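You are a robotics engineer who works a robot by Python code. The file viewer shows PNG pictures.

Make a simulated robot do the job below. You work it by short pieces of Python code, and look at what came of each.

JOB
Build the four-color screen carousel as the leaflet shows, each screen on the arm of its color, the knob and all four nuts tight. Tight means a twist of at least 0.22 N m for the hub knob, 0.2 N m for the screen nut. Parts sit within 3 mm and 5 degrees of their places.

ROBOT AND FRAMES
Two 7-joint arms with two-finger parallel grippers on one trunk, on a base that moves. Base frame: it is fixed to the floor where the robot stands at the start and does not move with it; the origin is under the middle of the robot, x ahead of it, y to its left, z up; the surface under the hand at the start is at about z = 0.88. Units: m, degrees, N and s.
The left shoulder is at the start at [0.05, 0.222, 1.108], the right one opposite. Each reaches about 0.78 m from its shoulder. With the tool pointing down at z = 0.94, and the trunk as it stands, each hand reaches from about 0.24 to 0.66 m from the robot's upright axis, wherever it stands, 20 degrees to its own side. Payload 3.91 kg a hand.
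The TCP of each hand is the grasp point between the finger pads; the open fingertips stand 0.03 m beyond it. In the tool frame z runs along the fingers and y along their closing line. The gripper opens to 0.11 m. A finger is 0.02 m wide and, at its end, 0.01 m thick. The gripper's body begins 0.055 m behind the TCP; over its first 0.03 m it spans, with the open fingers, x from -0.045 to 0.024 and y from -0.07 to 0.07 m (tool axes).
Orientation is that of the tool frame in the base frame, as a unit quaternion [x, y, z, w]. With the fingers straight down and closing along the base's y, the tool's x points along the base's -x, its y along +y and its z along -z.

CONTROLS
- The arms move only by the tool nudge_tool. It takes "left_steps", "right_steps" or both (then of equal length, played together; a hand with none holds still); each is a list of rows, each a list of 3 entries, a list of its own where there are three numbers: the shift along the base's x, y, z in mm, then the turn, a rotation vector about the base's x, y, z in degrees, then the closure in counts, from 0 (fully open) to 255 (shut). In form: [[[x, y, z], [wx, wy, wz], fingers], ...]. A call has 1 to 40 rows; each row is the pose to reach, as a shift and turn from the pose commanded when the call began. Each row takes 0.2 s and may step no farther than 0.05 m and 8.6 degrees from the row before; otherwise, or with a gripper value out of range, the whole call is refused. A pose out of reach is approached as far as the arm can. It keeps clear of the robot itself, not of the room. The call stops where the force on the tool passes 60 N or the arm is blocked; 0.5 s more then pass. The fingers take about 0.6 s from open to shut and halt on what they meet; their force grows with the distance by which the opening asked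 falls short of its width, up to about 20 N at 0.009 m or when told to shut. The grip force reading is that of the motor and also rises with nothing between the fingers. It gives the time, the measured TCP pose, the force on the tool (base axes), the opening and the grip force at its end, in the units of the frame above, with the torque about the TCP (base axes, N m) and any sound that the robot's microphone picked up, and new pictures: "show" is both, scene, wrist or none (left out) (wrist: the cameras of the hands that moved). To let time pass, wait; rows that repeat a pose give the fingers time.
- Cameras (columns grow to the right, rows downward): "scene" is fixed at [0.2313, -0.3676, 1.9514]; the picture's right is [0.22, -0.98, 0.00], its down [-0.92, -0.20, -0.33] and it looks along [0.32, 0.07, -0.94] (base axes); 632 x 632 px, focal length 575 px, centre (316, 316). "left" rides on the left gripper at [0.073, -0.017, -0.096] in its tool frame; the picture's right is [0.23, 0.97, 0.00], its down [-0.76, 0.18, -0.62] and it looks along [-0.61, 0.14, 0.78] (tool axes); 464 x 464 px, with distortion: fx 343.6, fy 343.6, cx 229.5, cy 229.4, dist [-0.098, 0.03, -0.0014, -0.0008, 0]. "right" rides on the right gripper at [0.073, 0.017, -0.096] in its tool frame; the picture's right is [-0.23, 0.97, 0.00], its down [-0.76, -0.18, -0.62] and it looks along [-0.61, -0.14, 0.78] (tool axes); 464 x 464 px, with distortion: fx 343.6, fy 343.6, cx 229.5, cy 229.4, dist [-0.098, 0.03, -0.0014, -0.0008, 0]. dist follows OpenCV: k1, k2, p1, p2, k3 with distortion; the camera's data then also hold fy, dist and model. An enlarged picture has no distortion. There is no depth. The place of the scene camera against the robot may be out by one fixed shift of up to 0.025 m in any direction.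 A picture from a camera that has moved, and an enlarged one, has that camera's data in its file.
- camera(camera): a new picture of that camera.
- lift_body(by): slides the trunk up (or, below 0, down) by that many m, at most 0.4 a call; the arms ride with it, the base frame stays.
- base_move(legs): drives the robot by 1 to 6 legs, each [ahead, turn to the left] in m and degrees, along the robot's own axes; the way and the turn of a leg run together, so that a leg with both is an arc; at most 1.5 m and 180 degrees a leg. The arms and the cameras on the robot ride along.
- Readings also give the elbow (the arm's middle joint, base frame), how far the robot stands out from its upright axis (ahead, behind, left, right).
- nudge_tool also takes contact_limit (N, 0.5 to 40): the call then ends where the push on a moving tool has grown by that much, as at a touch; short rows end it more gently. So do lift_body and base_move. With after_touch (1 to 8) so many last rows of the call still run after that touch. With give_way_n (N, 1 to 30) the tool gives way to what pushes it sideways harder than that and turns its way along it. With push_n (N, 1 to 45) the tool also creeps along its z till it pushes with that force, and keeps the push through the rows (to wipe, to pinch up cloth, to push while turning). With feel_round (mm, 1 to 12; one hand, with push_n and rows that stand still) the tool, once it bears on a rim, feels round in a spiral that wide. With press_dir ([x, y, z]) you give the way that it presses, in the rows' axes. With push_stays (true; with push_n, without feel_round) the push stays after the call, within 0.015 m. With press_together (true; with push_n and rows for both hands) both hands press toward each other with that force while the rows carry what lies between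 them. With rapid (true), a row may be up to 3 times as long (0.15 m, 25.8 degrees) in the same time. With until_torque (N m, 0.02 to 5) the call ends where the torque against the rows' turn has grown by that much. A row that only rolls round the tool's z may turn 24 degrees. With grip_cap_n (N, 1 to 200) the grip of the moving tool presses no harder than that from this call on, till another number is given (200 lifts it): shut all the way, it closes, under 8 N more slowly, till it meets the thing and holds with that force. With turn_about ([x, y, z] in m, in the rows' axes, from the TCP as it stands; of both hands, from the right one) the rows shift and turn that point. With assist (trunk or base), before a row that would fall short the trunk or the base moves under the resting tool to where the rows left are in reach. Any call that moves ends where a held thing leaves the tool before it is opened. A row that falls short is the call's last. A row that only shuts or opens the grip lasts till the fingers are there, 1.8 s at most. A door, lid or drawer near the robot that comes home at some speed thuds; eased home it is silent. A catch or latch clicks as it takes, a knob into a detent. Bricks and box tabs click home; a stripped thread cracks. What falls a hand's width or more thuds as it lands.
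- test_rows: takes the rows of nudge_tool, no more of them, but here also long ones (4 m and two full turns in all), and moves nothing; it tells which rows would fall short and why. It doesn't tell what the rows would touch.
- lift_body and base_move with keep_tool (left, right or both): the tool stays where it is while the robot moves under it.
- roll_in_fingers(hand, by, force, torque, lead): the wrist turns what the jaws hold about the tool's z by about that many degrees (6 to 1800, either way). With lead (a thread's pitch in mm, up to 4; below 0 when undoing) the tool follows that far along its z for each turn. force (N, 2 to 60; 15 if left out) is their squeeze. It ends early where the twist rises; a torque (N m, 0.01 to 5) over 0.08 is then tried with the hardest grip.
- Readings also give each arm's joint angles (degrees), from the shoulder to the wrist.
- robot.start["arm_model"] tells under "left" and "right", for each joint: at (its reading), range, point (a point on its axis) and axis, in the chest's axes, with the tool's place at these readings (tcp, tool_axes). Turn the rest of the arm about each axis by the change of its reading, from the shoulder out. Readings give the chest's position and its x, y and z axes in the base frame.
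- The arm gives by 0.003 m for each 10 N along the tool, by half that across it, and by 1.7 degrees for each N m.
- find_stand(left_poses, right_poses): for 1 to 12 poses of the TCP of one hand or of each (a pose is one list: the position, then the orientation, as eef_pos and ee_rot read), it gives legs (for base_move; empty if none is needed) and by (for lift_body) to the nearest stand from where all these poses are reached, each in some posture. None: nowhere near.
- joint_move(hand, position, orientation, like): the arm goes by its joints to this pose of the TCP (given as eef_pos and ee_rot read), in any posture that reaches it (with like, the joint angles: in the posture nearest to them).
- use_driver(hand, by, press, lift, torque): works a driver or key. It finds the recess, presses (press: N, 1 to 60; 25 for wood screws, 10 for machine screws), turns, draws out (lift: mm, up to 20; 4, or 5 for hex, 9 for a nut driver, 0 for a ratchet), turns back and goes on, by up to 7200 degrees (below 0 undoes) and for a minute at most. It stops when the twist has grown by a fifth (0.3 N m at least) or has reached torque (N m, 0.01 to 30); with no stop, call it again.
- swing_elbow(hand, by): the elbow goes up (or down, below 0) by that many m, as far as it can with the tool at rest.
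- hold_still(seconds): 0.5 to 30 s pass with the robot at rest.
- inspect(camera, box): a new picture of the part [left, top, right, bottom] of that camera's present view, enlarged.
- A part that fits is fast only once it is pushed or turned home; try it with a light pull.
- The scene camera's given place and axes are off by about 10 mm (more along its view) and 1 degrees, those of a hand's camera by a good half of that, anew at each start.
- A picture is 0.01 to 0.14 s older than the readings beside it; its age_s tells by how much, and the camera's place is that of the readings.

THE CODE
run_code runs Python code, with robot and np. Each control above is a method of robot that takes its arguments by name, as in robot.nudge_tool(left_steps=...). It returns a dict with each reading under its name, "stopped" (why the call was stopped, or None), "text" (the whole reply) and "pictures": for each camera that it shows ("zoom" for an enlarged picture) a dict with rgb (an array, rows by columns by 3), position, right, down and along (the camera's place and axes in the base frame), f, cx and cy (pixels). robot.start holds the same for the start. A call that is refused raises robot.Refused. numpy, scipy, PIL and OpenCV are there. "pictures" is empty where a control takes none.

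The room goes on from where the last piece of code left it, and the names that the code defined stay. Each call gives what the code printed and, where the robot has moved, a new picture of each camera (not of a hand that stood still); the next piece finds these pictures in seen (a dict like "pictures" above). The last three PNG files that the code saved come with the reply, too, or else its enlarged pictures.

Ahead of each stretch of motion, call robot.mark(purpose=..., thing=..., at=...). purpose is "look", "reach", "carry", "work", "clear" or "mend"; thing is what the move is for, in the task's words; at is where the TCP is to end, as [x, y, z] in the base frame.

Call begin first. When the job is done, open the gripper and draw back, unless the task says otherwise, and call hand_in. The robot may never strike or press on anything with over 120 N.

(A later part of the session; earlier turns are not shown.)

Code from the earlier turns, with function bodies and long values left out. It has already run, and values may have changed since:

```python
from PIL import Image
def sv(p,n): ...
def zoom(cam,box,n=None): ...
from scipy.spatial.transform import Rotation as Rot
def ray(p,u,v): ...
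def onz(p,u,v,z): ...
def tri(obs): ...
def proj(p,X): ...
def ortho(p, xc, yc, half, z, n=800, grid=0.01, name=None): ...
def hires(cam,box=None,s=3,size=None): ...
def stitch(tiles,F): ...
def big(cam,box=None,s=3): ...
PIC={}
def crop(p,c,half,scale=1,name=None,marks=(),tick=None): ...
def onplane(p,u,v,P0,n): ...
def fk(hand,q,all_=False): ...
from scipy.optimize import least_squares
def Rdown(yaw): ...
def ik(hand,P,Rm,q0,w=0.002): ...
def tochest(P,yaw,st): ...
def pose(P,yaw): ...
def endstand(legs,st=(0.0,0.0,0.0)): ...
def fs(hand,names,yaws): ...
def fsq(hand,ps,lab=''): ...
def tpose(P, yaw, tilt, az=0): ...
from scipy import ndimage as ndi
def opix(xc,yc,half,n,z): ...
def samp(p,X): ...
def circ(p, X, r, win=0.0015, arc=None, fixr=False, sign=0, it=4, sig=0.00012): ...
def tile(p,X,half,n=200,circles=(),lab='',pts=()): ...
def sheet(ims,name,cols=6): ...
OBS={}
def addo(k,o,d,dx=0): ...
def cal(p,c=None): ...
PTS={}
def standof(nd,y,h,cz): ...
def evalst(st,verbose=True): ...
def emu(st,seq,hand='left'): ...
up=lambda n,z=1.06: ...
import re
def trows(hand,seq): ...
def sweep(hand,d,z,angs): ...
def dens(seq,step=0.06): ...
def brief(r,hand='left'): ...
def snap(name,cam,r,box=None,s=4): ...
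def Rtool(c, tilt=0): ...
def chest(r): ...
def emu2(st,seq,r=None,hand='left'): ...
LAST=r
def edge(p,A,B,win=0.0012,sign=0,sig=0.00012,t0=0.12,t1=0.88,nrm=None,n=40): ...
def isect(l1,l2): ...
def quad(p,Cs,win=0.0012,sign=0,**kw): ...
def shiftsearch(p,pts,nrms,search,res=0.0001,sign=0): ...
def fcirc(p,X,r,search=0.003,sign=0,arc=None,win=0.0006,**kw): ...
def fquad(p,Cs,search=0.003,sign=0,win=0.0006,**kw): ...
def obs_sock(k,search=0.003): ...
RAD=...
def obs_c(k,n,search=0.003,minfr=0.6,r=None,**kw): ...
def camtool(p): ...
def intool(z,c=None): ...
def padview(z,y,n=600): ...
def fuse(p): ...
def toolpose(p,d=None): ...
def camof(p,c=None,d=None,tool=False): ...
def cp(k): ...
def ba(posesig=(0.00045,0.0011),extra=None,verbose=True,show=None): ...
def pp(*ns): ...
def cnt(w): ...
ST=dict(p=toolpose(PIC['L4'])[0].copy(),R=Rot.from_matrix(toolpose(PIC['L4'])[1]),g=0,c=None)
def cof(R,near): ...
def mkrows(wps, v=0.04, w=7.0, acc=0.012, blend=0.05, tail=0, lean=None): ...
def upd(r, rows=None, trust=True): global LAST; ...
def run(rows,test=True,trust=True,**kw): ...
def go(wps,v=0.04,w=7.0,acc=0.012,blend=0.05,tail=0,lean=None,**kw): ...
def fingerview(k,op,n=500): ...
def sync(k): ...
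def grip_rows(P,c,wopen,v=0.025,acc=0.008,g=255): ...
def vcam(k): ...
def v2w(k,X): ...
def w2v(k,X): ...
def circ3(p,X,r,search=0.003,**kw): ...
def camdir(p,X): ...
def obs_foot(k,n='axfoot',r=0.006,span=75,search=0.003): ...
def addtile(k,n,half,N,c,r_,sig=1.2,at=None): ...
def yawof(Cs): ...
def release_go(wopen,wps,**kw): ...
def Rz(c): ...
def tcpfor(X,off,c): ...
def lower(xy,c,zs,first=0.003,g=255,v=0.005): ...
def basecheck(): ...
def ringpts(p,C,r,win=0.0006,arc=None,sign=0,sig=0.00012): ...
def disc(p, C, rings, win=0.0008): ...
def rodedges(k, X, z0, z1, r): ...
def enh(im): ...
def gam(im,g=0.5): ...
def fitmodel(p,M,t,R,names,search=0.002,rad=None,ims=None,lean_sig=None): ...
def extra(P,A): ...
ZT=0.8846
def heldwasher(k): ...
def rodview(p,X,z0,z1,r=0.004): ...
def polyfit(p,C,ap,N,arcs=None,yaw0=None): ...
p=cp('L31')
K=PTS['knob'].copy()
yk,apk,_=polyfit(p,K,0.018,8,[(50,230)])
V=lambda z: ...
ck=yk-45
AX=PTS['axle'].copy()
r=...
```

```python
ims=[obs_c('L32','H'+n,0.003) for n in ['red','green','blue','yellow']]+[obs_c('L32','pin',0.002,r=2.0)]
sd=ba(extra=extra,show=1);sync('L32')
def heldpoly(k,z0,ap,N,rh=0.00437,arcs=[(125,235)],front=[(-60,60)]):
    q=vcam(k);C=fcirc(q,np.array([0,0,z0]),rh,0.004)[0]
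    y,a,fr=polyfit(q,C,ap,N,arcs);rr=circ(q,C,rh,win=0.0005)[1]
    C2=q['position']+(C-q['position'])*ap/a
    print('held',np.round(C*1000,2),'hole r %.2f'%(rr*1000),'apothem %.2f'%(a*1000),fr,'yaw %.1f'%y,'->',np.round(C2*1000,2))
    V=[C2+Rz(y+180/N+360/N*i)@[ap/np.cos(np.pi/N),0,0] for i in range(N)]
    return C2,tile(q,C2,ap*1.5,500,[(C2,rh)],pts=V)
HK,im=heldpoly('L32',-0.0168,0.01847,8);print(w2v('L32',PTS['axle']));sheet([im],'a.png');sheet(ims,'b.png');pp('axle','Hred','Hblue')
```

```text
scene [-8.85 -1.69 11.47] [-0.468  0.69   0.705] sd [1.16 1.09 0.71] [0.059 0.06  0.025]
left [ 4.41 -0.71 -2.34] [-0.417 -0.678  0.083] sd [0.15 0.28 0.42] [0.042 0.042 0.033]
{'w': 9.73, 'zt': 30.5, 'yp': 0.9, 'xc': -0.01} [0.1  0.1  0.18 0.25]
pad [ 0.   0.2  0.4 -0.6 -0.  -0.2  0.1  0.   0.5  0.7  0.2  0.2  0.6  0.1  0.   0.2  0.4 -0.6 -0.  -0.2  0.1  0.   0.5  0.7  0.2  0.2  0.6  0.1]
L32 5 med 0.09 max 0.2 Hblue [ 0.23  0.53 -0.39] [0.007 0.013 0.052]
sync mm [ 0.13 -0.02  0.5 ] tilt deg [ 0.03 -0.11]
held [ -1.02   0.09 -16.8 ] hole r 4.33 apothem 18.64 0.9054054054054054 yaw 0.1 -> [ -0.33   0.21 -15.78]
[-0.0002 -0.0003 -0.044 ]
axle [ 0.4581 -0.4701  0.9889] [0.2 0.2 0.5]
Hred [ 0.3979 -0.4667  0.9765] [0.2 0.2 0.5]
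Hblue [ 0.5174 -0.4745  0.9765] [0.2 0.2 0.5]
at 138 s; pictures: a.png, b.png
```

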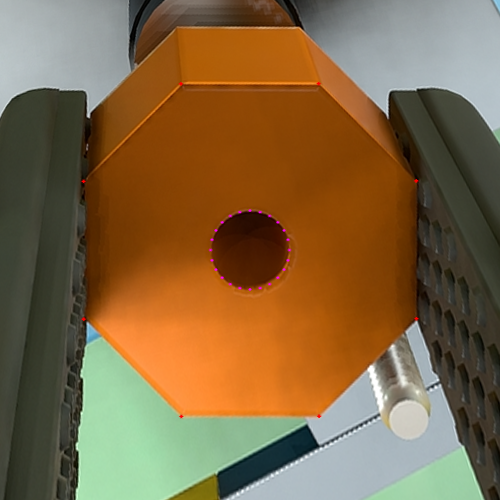

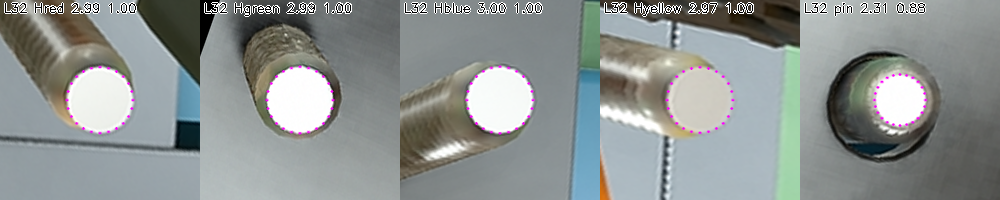

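```python
HK=np.array([-0.0007,0.0001,-0.0163]);c=ST['c']
Pt=tcpfor(PTS['axle'],HK+[0,0,-0.020],c);print(Pt)
r=run(lower(Pt[:2],c,[Pt[2]-0.001,Pt[2]-0.005,Pt[2]-0.012],first=0.004,v=0.002),contact_limit=3)
snap('L33','left',r,[20,0,420,300],s=3);Image.fromarray(PIC['L33']['rgb']).save('a.png')
def locate(k,names,rs=None,search=0.003):
    # refine this picture's hand pose against known points (no other unknowns)
    p=PIC[k];fuse(p);q=cp(k);uv=[];X=[];used=[]
    for n in names:
        r_=RAD[n]/1000;u=proj(q,PTS[n])
        if not(10<u[0]<p['rgb'].shape[1]-10 and 25<u[1]<p['rgb'].shape[0]-10): continue
        try: C,rr,fr,_=fcirc(q,PTS[n],r_,search)
        except Exception: continue
        if fr>0.68 and abs(rr-r_)<0.0003: uv.append(proj(q,C));X.append(PTS[n]);used.append(n)
    if not used: print('no points');return
    X=np.array(X);uv=np.array(uv)
    s=least_squares(lambda d:np.r_[(proj(camof(p,d=d),X)-uv).ravel()/0.6,d[:3]/0.00045,d[3:]/0.0011],np.zeros(6),x_scale=1e-3,loss='soft_l1',f_scale=2.5)
    p['d']=s.x;print('locate',used,'res px %.1f'%(np.abs(s.fun[:-6]).max()*0.6),'d',np.round(s.x[:3]*1000,2),np.round(np.degrees(s.x[3:]),2))
HS=['Hred','Hgreen','Hblue','Hyellow']
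locate('L33',HS);sync('L33');print(ST['p'],w2v('L33',PTS['axle']))
```

```text
[ 0.4586 -0.4696  1.0252]
stop: stopped in row 11 (left hand): the force on the tool changed by as much as was asked; the commanded pose now lies on the row's line, as far along as the tool got | t 140.5 | pos [0.4589, -0.4705, 1.0158] rot [0.874, 0.486, 0.0, -0.004] | F [0.8, 0.0, 0.3] T [0.0, 0.0, -0.02] | open 0.0362 grip 19.5
   q [88.2, 24.9, -78.9, 68.6, -95.1, 99.3, 157.8] base [0.0324, -0.0974, -56.4] chest [0.0322, -0.0936, 1.1654]
    ["left joints allow a turn about the tool's z of: [330.0, -10.0]", 'stops so far: 1', "stopped in row 11 (left hand): the force on the tool changed by as much as was asked; the commanded pose now lies on the row's line, as far along as the tool got"]
locate ['Hred', 'Hgreen', 'Hblue', 'Hyellow'] res px 0.2 d [ 0.41  0.08 -0.79] [-0.01 -0.02 -0.06]
sync mm [-0.43  0.59 -0.68] tilt deg [-0.1   0.34]
[ 0.4585 -0.4699  1.0151] [-0.0004  0.0001 -0.0262]
at 140 s; pictures: scene, left, a.png
```

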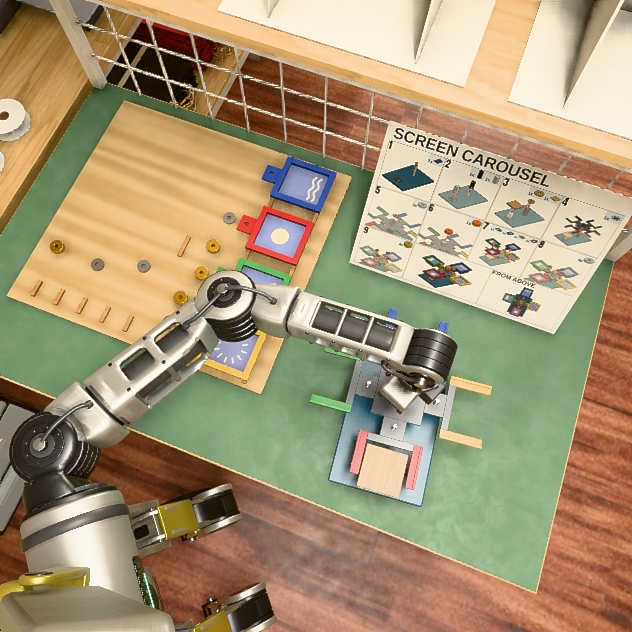

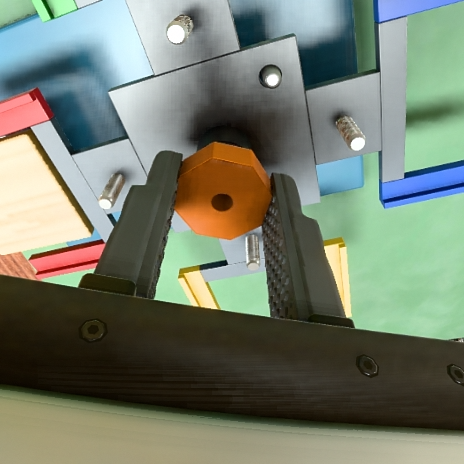

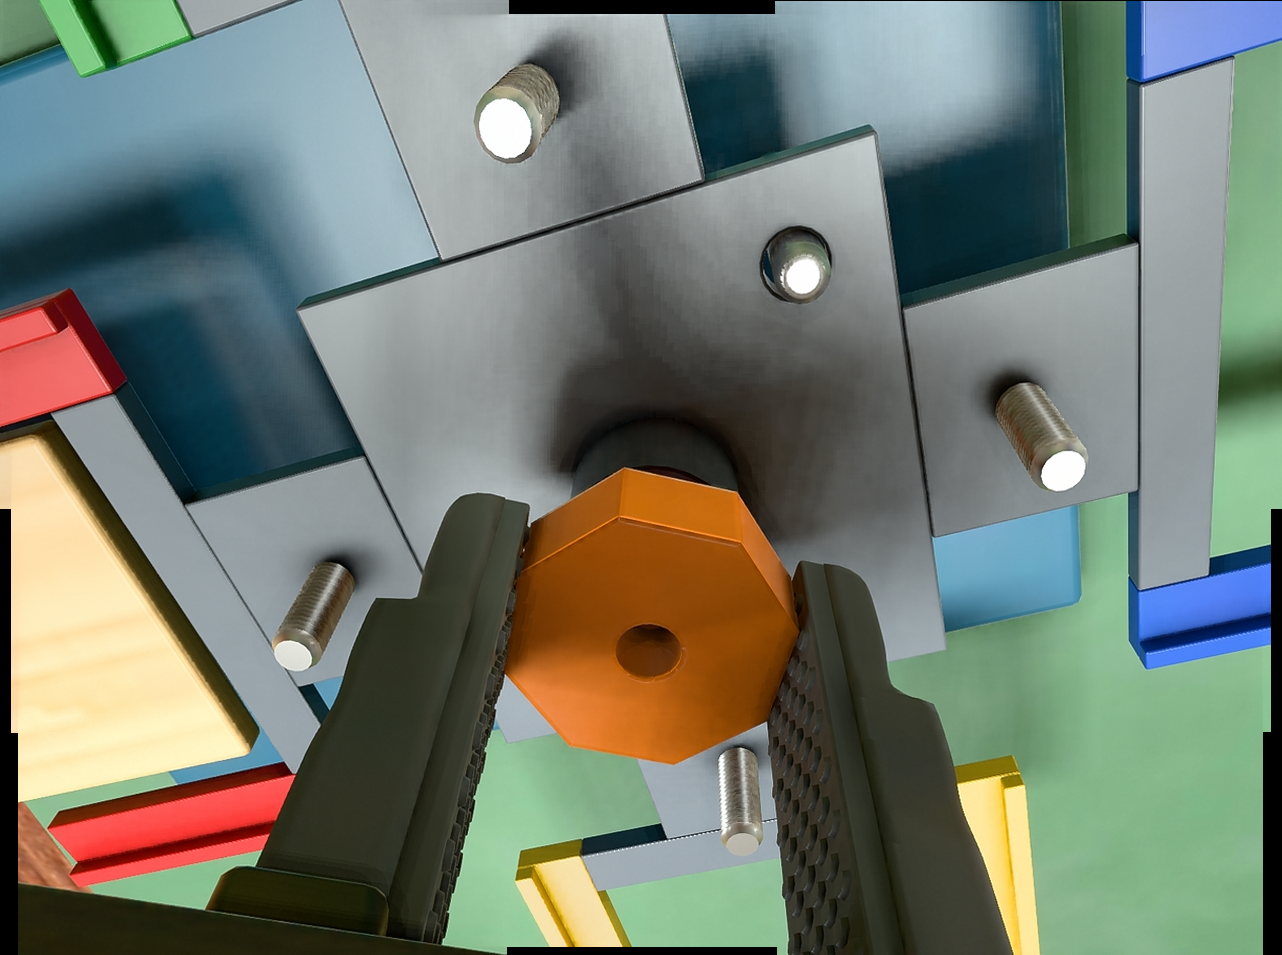

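```python
robot.mark(purpose='work',thing='screw down the hub knob',at=[0.4585,-0.4699,1.012])
def rollrows(ang,step,g):
    ax=-ST['R'].apply([0,0,1]);n=int(np.ceil(abs(ang)/step))
    w=np.ones(n)
    if n>=6: 
        n+=1;w=np.ones(n);w[0]=w[-1]=0.5
    a=np.cumsum(w)/w.sum()*ang
    return [[[0,0,0],[float(v) for v in ax*t],g] for t in a]
def rawrun(rows,dc,**kw):
    global LAST
    r=robot.nudge_tool(left_steps=rows,**kw);LAST=r;brief(r)
    q7=r['left_joint angles'][6]
    ST['p']=np.array(r['left_eef_pos']);ST['R']=Rot.from_quat(r['left_ee_rot']);ST['c']=cof(ST['R'],q7-ST['fa']);ST['g']=rows[-1][2]
    ex=[l for l in r['text'].split('\n') if not re.match(r'(left_|right_|clock|trunk travel|robot x|stands out|chest|left joints|stops so)',l)]
    if ex: print('   ',ex)
    return r
ST['fa']=LAST['left_joint angles'][6]-ST['c']
r=rawrun(rollrows(-315,22.5,255),-315,push_n=4,until_torque=0.25)
snap('L34','left',r,[20,0,420,300],s=2);locate('L34',HS);sync('L34');print(ST['p'],ST['c'],w2v('L34',PTS['axle']));HK,im=heldpoly('L34',-0.0168,0.01847,8);sheet([im],'a.png')
```

```text
stop: None | t 144.1 | pos [0.458, -0.4696, 1.0133] rot [0.622, 0.783, -0.001, 0.0] | F [-2.4, 2.3, 3.4] T [-0.23, -0.04, 0.05] | open 0.0362 grip 20.1
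   q [90.3, 25.4, -82.9, 69.0, -92.2, 96.8, -156.8] base [0.0324, -0.0974, -56.4] chest [0.0319, -0.0932, 1.1655]
locate ['Hred', 'Hgreen', 'Hblue', 'Hyellow'] res px 0.9 d [0.58 0.45 0.34] [-0.01  0.02  0.48]
sync mm [ 0.17 -0.04  0.58] tilt deg [-0.11 -0.04]
[ 0.4582 -0.4696  1.0139] -256.4591198091748 [-0.0004  0.0001 -0.025 ]
held [ -0.94   0.04 -16.8 ] hole r 4.26 apothem 18.66 1.0 yaw 44.7 -> [ -0.15   0.17 -15.64]
at 144 s; pictures: scene, left, a.png
```

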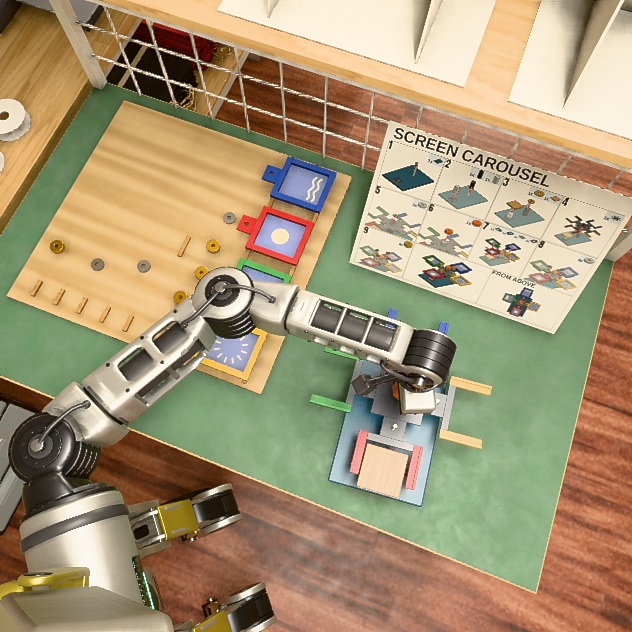

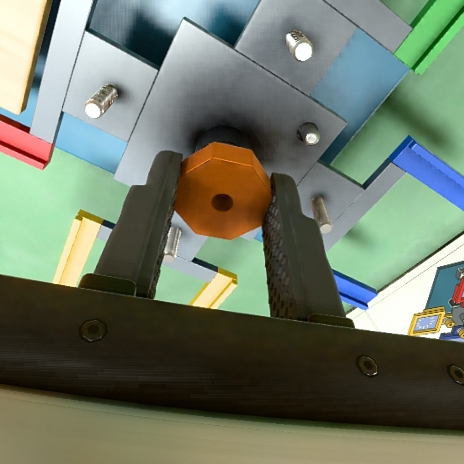

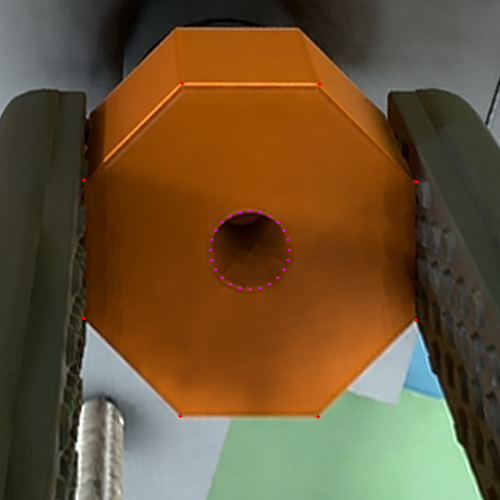

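```python
def basecheck():
    z2=dict(zoom('scene',[320,410,430,520]),cam='scene');p2=cal(z2);out=[];o2=[]
    for pp_ in(cp('S1'),p2):
        l=edge(pp_,PTS['b4']+[-0.002,0,0],PTS['b3']+[-0.002,0,0],win=0.003,t0=0.04,t1=0.96);out.append(np.array(l[:2]))
        l=edge(pp_,PTS['b3']+[0,-0.002,0],PTS['b3']+[0.09,-0.0078,0],win=0.003);o2.append(np.array(l[:2]))
    print('base: front edge x shift mm',np.round((out[1]-out[0])[:,0]*1000,2),'side y shift',np.round((o2[1]-o2[0])[:,1]*1000,2))
basecheck()
def regrip(ang,wopen,dz=0.0):
    g=cnt(wopen);rr=rollrows(ang,23.5,g)
    rows=[[[0,0,0],[0,0,0],g]]+rr+[[[0,0,0],rr[-1][1],255]]
    return rawrun(rows,ang)
r=regrip(315,0.048)
r=rawrun(rollrows(-315,22.5,255),-315,push_n=4,until_torque=0.25)
snap('L35','left',r,[20,0,420,300],s=2);locate('L35',HS);sync('L35');print(ST['p'],ST['c'],w2v('L35',PTS['axle']));HK,im=heldpoly('L35',-0.0168,0.01847,8);sheet([im],'a.png');basecheck()
```

```text
base: front edge x shift mm [-0.   -0.07] side y shift [-0.02  0.02]
stop: None | t 149.3 | pos [0.4601, -0.4702, 1.0105] rot [0.875, 0.485, 0.005, 0.0] | F [-2.2, 0.4, -0.3] T [0.0, -0.05, -0.01] | open 0.0362 grip 20.1
   q [86.8, 24.7, -77.1, 68.9, -97.3, 100.0, 158.0] base [0.0323, -0.0974, -56.4] chest [0.032, -0.0936, 1.1655]
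stop: None | t 153.0 | pos [0.4588, -0.4694, 1.0091] rot [0.621, 0.784, -0.002, 0.002] | F [-2.5, -1.6, 4.4] T [0.05, 0.22, 0.01] | open 0.0362 grip 19.6
   q [89.9, 25.7, -83.0, 69.6, -92.6, 96.2, -156.4] base [0.0324, -0.0974, -56.4] chest [0.032, -0.0935, 1.1655]
locate ['Hred', 'Hgreen', 'Hblue'] res px 1.5 d [ 0.18 -0.1   0.5 ] [-0.02  0.02  0.72]
sync mm [-0.68 -0.4   0.55] tilt deg [-0.02 -0.29]
[ 0.4581 -0.4698  1.0097] -256.0789431705383 [-0.0002  0.     -0.0207]
held [ -2.93  -0.39 -16.8 ] hole r 4.42 apothem 19.06 1.0 yaw 44.4 -> [ -0.48   0.03 -13.27]
base: front edge x shift mm [-0.01 -0.06] side y shift [-0.02  0.02]
at 153 s; pictures: scene, left, a.png
```

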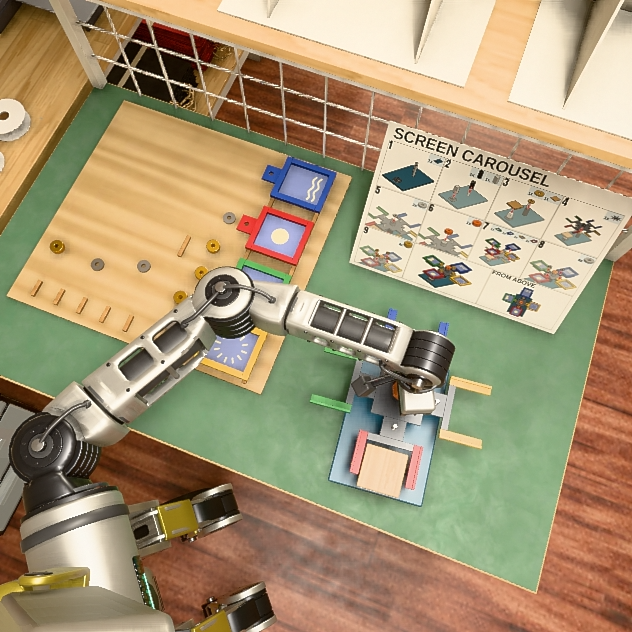

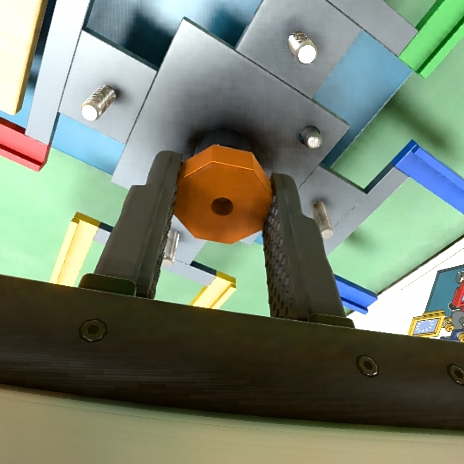

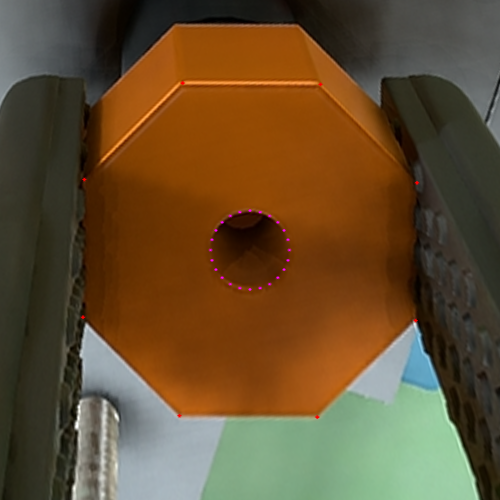

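```python
def regrip(ang,wopen,dz=0.0):
    g=cnt(wopen);rr=rollrows(ang,23.5,g)
    for a in rr: a[0]=[0,0,dz]
    rows=[[[0,0,dz],[0,0,0],g]]+rr+[[[0,0,dz],rr[-1][1],255]]
    return rawrun(rows,ang)
r=regrip(315,0.048,dz=3.5)
r=rawrun(rollrows(-315,10,255),-315,push_n=3,until_torque=0.12)
snap('L36','left',r,[20,0,420,300],s=2);locate('L36',HS);sync('L36');print(ST['p'],ST['c'],w2v('L36',PTS['axle']));HK,im=heldpoly('L36',-0.0155,0.01847,8);sheet([im],'a.png');basecheck()
```

```text
stop: None | t 157.0 | pos [0.4583, -0.469, 1.0093] rot [0.873, 0.487, 0.001, 0.004] | F [-0.6, 0.0, 0.6] T [0.07, 0.04, -0.03] | open 0.0362 grip 19.5
   q [86.4, 25.1, -76.6, 69.8, -97.7, 99.8, 158.4] base [0.0324, -0.0974, -56.4] chest [0.0322, -0.0935, 1.1655]
stop: None | t 164.0 | pos [0.46, -0.4695, 1.009] rot [0.619, 0.785, -0.002, -0.001] | F [-2.8, 0.0, 2.2] T [0.22, 0.31, 0.02] | open 0.0362 grip 19.9
   q [89.7, 25.6, -82.8, 69.4, -92.7, 96.4, -156.1] base [0.0324, -0.0974, -56.4] chest [0.0318, -0.0933, 1.1655]
locate ['Hred', 'Hgreen', 'Hblue'] res px 1.1 d [-0.99  0.38  0.14] [-0.02  0.03  0.44]
sync mm [-1.9   0.08  0.63] tilt deg [-0.12 -0.14]
[ 0.4581 -0.4694  1.0096] -256.0555237467681 [-0.0006  0.0001 -0.0207]
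held [ -1.71  -0.11 -15.5 ] hole r 4.34 apothem 18.75 1.0 yaw 44.6 -> [ -0.54   0.09 -13.82]
base: front edge x shift mm [ 0.   -0.04] side y shift [-0.03  0.03]
at 164 s; pictures: scene, a.png
```

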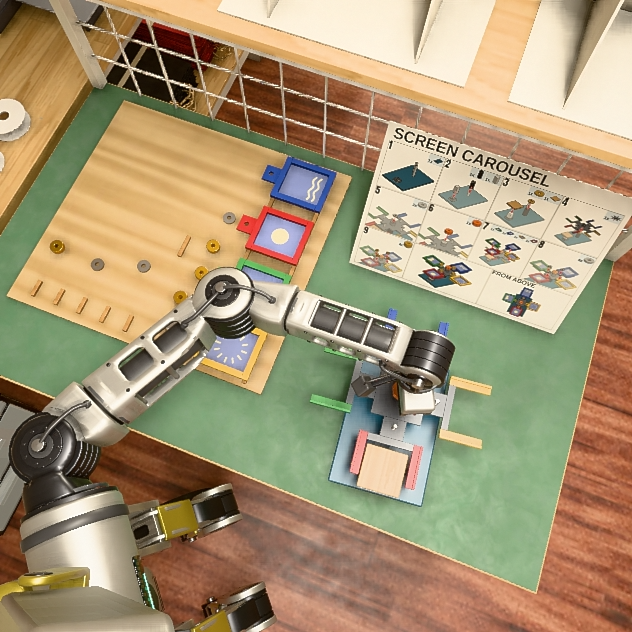

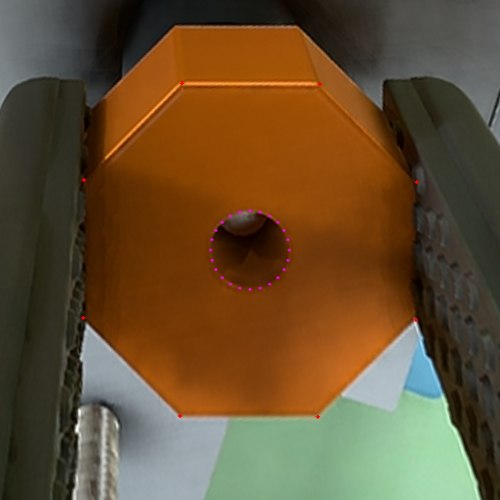

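```python
r=regrip(270,0.048,dz=2.0)
r=rawrun(rollrows(-270,10,255),-270,push_n=3,until_torque=0.12)
snap('L37','left',r,[20,0,420,300],s=2);locate('L37',HS);sync('L37');print(ST['p'],ST['c'],w2v('L37',PTS['axle']));HK,im=heldpoly('L37',-0.0145,0.01847,8);sheet([im],'a.png');basecheck()
```

```text
stop: None | t 167.6 | pos [0.4603, -0.4704, 1.0098] rot [0.993, 0.115, -0.005, 0.008] | F [0.0, 0.3, 0.6] T [0.11, -0.03, 0.01] | open 0.0362 grip 19.6
   q [86.7, 25.8, -77.2, 70.0, -96.6, 98.6, 113.3] base [0.0324, -0.0974, -56.4] chest [0.0323, -0.0936, 1.1655]
stop: stopped in row 14 (left hand): the torque grew by the amount asked; the commanded pose is now the measured one | t 170.9 | pos [0.4587, -0.4704, 1.0098] rot [-0.597, 0.802, -0.003, -0.013] | F [-0.2, -0.1, -0.3] T [-0.02, 0.01, -0.08] | open 0.0362 grip 20.1
   q [88.1, 26.0, -79.7, 69.8, -94.2, 96.8, -6.7] base [0.0324, -0.0974, -56.3] chest [0.0323, -0.0936, 1.1654]
    ['stopped in row 14 (left hand): the torque grew by the amount asked; the commanded pose is now the measured one']
locate ['Hred', 'Hgreen', 'Hblue', 'Hyellow'] res px 0.2 d [-0.13 -0.51 -0.31] [-0.01  0.   -0.03]
sync mm [-0.64 -0.09  0.05] tilt deg [-1.01 -1.25]
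[ 0.4581 -0.4705  1.0099] -106.71177278715302 [-0.0009  0.0002 -0.0209]
held [ -0.83   0.07 -14.5 ] hole r 4.38 apothem 18.68 0.8108108108108109 yaw 44.9 -> [  0.05   0.22 -13.23]
base: front edge x shift mm [ 0.01 -0.05] side y shift [-0.03  0.03]
at 171 s; pictures: scene, left, a.png
```

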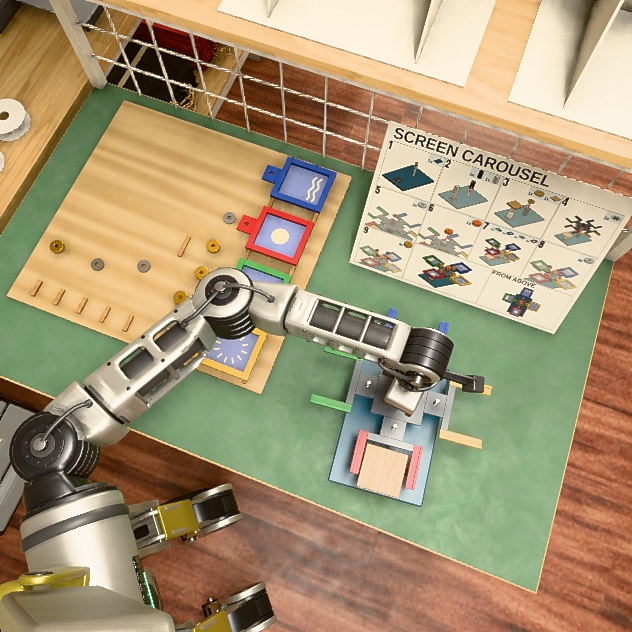

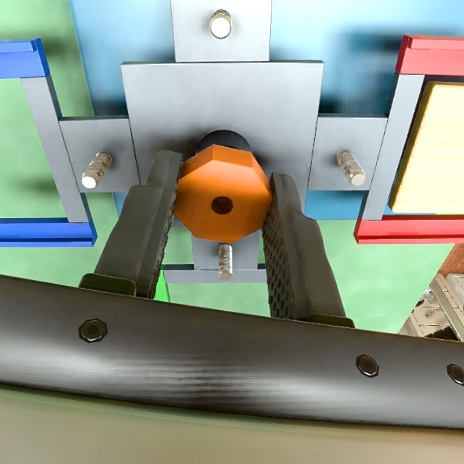

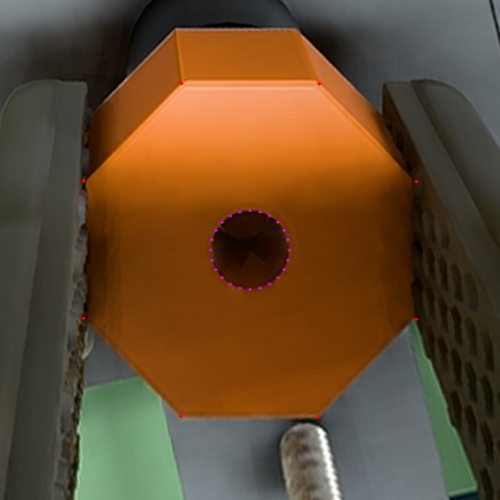

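```python
def rollrows(ang,step,g):
    n=int(np.ceil(abs(ang)/step));w=np.ones(n)
    if n>=6 and step>9: n+=1;w=np.ones(n);w[0]=w[-1]=0.5
    return [[[0,0,0],[0,0,float(t)],g] for t in np.cumsum(w)/w.sum()*ang]
c0=ST['c']
r=rawrun(rollrows(-70,2,255),-70,until_torque=0.42);print('turned',ST['c']-c0)
basecheck()
```

```text
stop: None | t 178.1 | pos [0.4584, -0.4707, 1.0091] rot [-0.034, 0.999, 0.005, -0.014] | F [-3.0, -0.2, -0.5] T [-0.02, -0.04, 0.28] | open 0.0362 grip 19.7
   q [88.7, 25.0, -80.8, 67.7, -92.7, 97.7, -76.9] base [0.0324, -0.0974, -56.4] chest [0.032, -0.0937, 1.1655]
turned -69.38104127071395
base: front edge x shift mm [ 0.02 -0.04] side y shift [-0.01  0.02]
at 178 s; pictures: scene, left, 675_zoom.png
```

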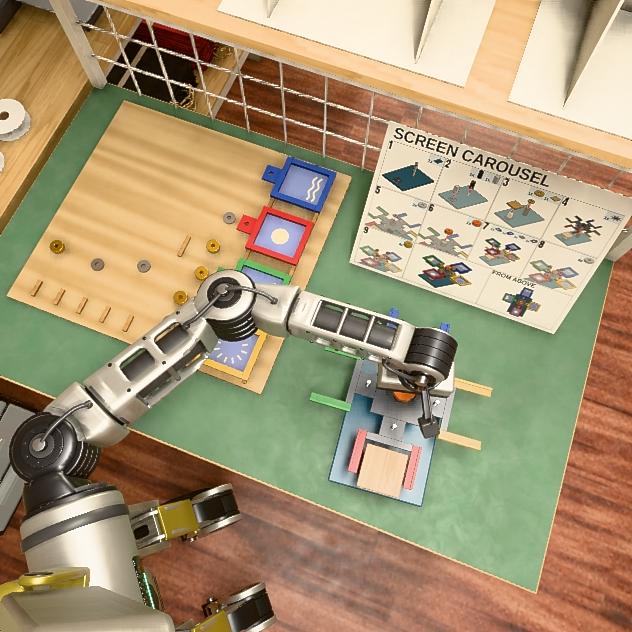

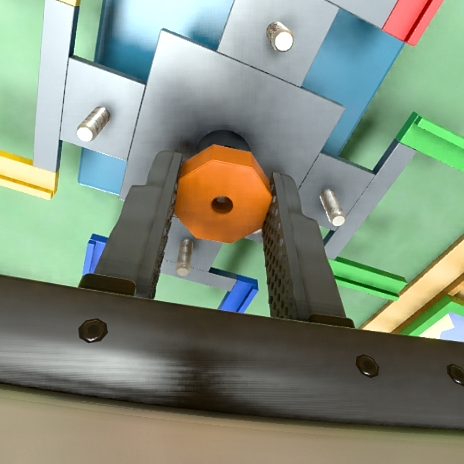

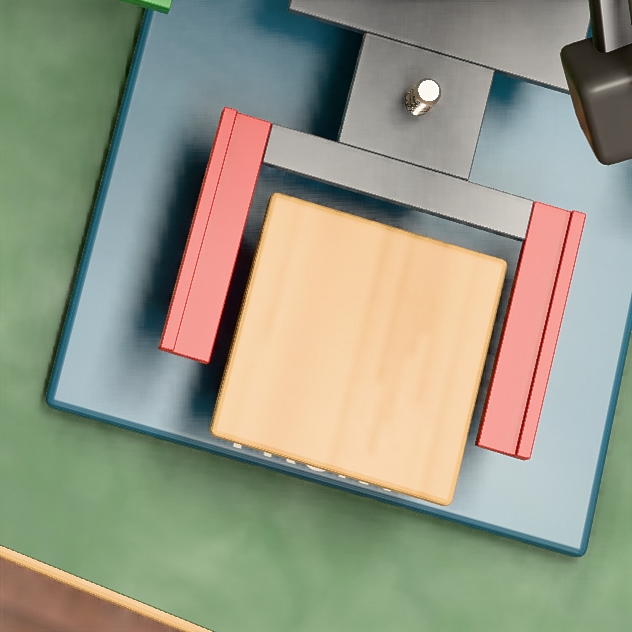

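```python
rows=rollrows(-21,3,255);rows+=[rows[-1]]*2
r=rawrun(rows,-21,until_torque=0.2);basecheck()
```

```text
stop: None | t 180.0 | pos [0.4583, -0.4705, 1.009] rot [0.148, 0.989, 0.007, -0.014] | F [-3.4, 2.2, 0.0] T [-0.07, 0.05, 0.32] | open 0.0362 grip 20.2
   q [89.0, 24.5, -81.3, 67.1, -92.6, 98.1, -97.9] base [0.0324, -0.0973, -56.4] chest [0.032, -0.0933, 1.1655]
base: front edge x shift mm [ 0.01 -0.04] side y shift [-0.01  0.02]
at 180 s; pictures: scene, left, 678_zoom.png
```

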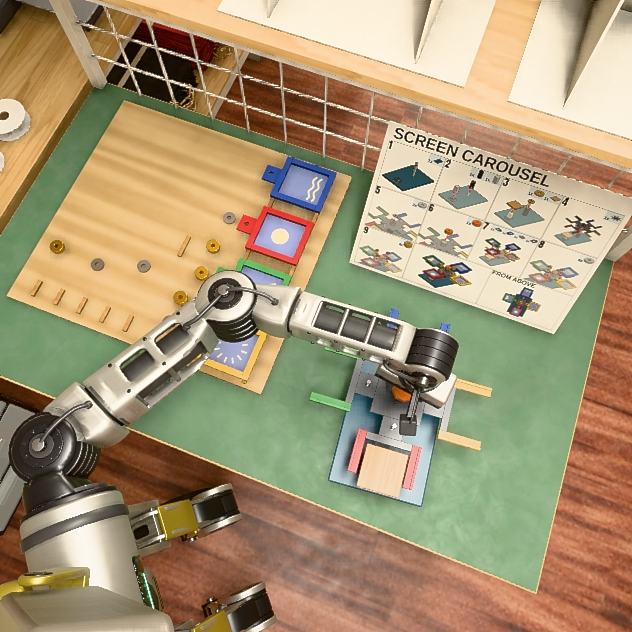

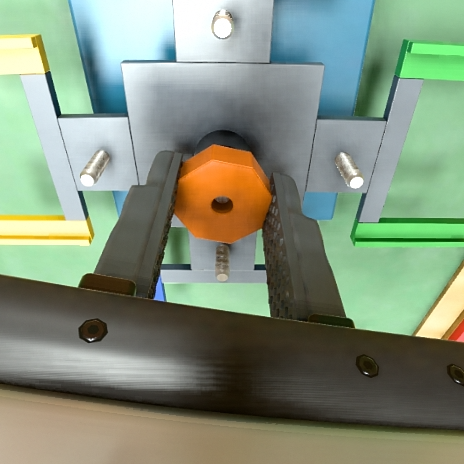

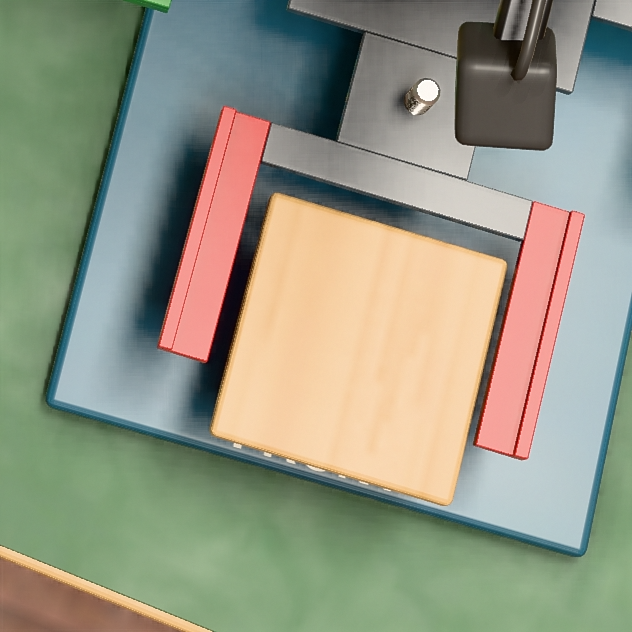

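```python
for n in ['tyellow','tgreen','tred','tblue','dot']: print(n,PTS[n])
Y0=PTS['tyellow']+Rz(80.6)@[-0.055,0,0]
sheet([ortho(cp(k),Y0[0],Y0[1],0.08,0.9046,n=520,grid=0.02) for k in['S2','L0','R0']],'a.png')
sheet([ortho(cp(k),0.475,-0.10,0.03,0.9046,n=520,grid=0.01) for k in['S2','L0','L28']],'b.png')
sheet([ortho(cp(k),0.395,-0.468,0.09,0.9525,n=750,grid=0.02) for k in['S3']]+[ortho(cp('L29'),0.47,-0.37,0.09,0.9525,n=750,grid=0.02)],'c.png')
```

```text
tyellow [ 0.5075 -0.076   0.8989]
tgreen [ 0.6295 -0.0962  0.8989]
tred [ 0.7523 -0.1155  0.8989]
tblue [ 0.8776 -0.1378  0.8989]
dot [ 0.7406 -0.1875  0.8946]
at 180 s; pictures: a.png, b.png, c.png
```

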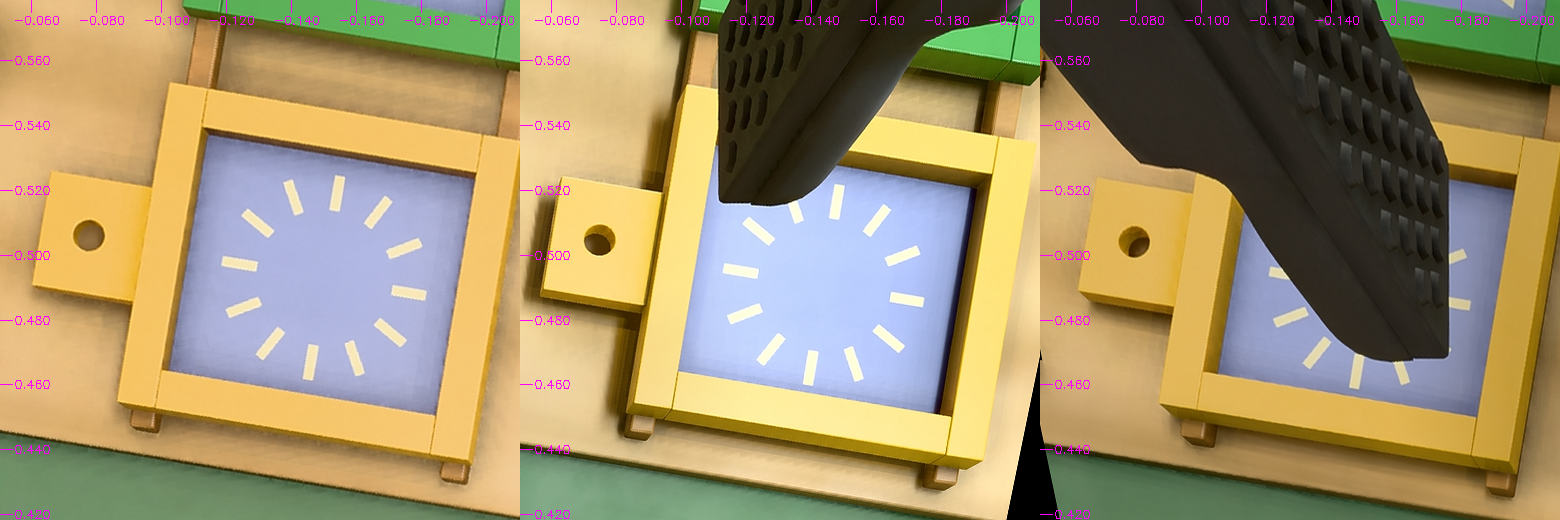

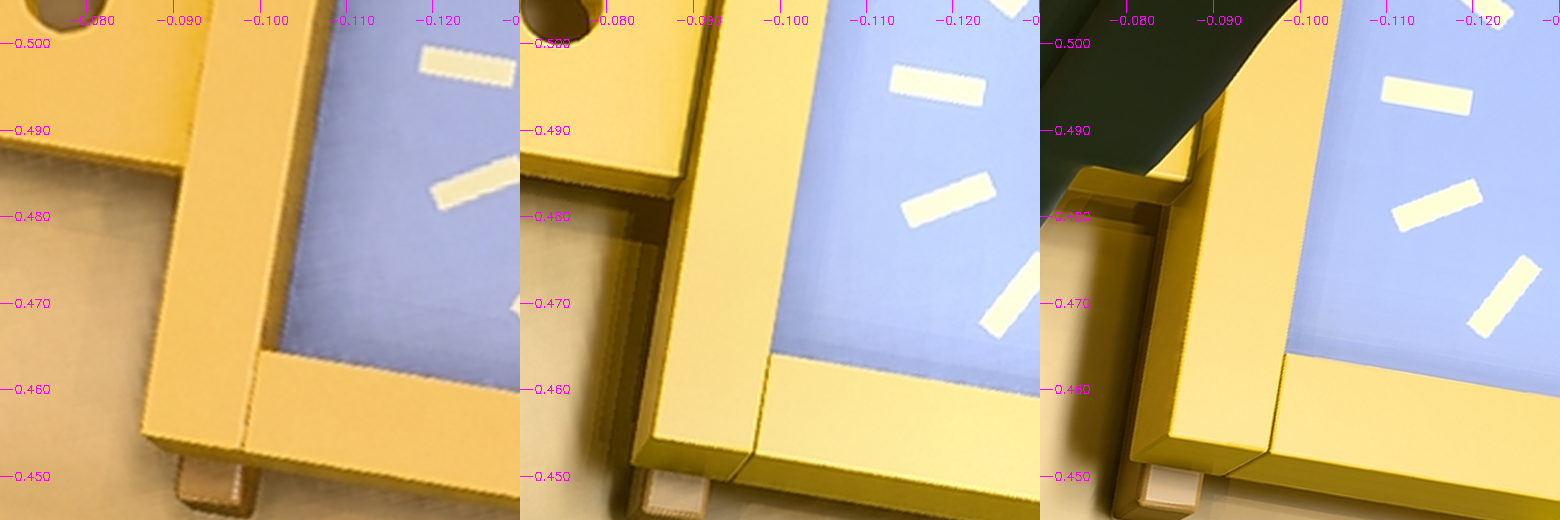

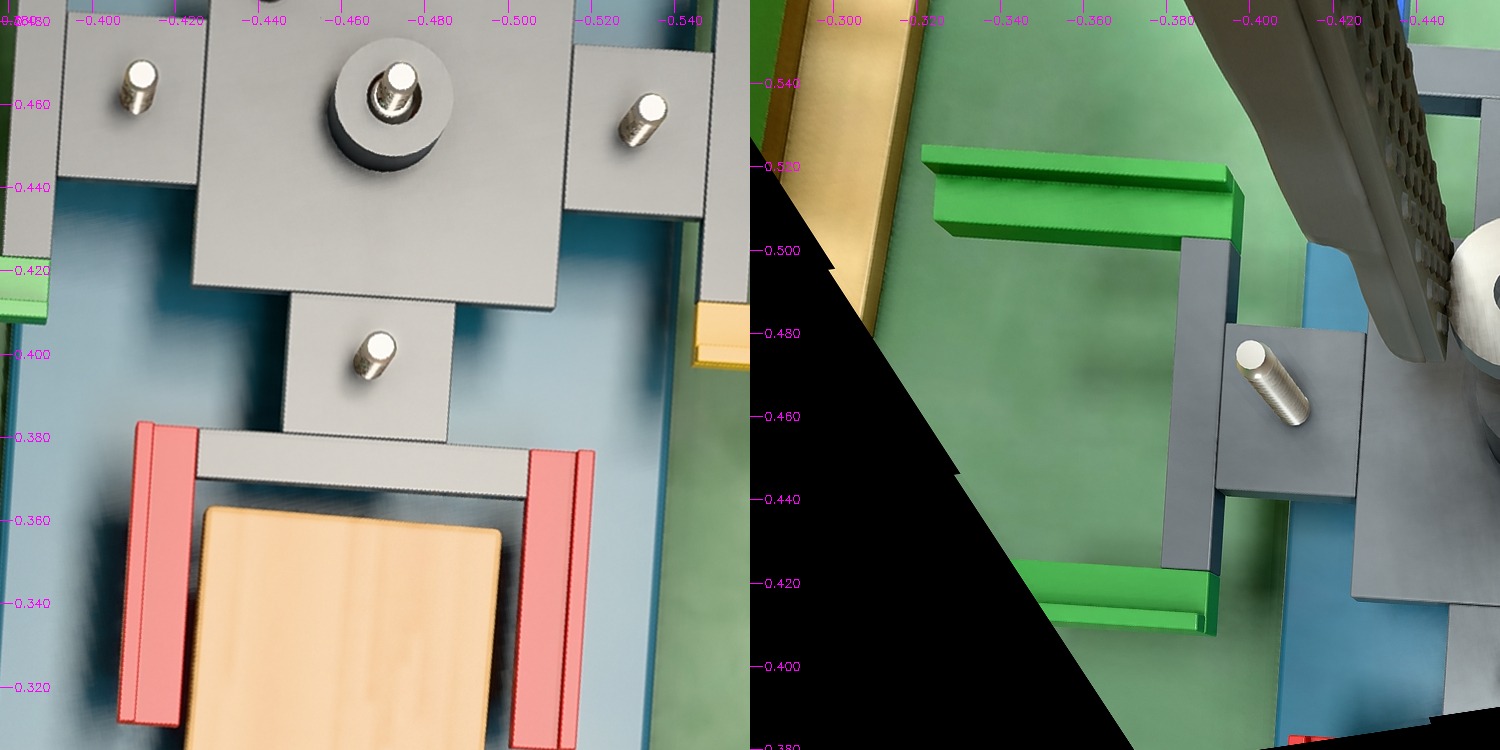

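```python
robot.mark(purpose='clear',thing='hub knob',at=[0.4583,-0.4705,1.065])
r=release_go(0.052,[((0.4583,-0.4705,1.062),ST['c'],None)])
snap('L38','left',r,[0,0,464,300],s=3)
cp_,h0=chest(r);dh=-18.5
GR=PTS['tred']+Rz(80.6)@[-0.066,0,0]
A=np.r_[cp_[:2],0];Hp=A+Rz(-dh)@(np.r_[GR[:2],0]-A);Hp[2]=0.985;print(Hp)
robot.mark(purpose='reach',thing='red screen',at=[GR[0],GR[1],0.928])
r=go([((0.50,-0.40,1.07),-180,cnt(0.06)),((0.68,-0.05,1.02),-100,0),(Hp,-99.4-dh,0)],blend=0.1,w=8)
def turnbase(dh):
    r=robot.base_move(legs=[[0,dh]]);ST['c']+=dh;upd(r);brief(r);print(chest(r));return r
r=turnbase(dh)
snap('L39','left',r,[0,0,464,320],s=3);Image.fromarray(PIC['L39']['rgb']).save('a.png')
snap('S4','scene',r,[290,290,510,510],s=6)
```

```text
rows 6
   reading-expected mm [ 0.4 -0.5 -0.7] deg [-0.13 -0.1  -0.48]
stop: None | t 182.2 | pos [0.4587, -0.471, 1.0613] rot [0.152, 0.988, -0.001, 0.001] | F [0.2, 0.0, -0.2] T [0.02, -0.01, -0.02] | open 0.0512 grip 0.1
   q [94.3, 23.9, -79.8, 66.5, -91.3, 102.5, -98.1] base [0.0324, -0.0974, -56.4] chest [0.0323, -0.0936, 1.1655]
    ["left joints allow a turn about the tool's z of: [70.0, -270.0]", 'stops so far: 1']
[0.7325 0.0489 0.985 ]
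rows 19
   reading-expected mm [ 0.5 -0.1  1.4] deg [ 0.09 -0.07 -0.59]
stop: None | t 186.3 | pos [0.733, 0.0488, 0.9864] rot [0.758, -0.653, 0.0, -0.001] | F [-0.4, -0.1, 0.3] T [-0.03, -0.01, 0.03] | open 0.1074 grip 0.1
   q [79.4, 100.6, -79.6, 74.3, -88.2, 90.5, -51.0] base [0.0324, -0.0974, -56.4] chest [0.0331, -0.0947, 1.1629]
    ["left joints allow a turn about the tool's z of: [120.0, -220.0]", 'stops so far: 1']
stop: None | t 187.8 | pos [0.7415, -0.183, 0.9865] rot [-0.642, 0.767, 0.0, 0.002] | F [0.4, 0.5, 0.4] T [-0.01, -0.04, 0.0] | open 0.1074 grip 0.0
   q [79.3, 100.6, -79.5, 74.3, -88.3, 90.5, -50.9] base [0.0309, -0.0948, -75.3] chest [0.0334, -0.0945, 1.1629]
(array([ 0.0334, -0.0945,  1.1629]), np.float64(-75.35092393369176))
at 188 s; pictures: scene, right, left, a.png
```

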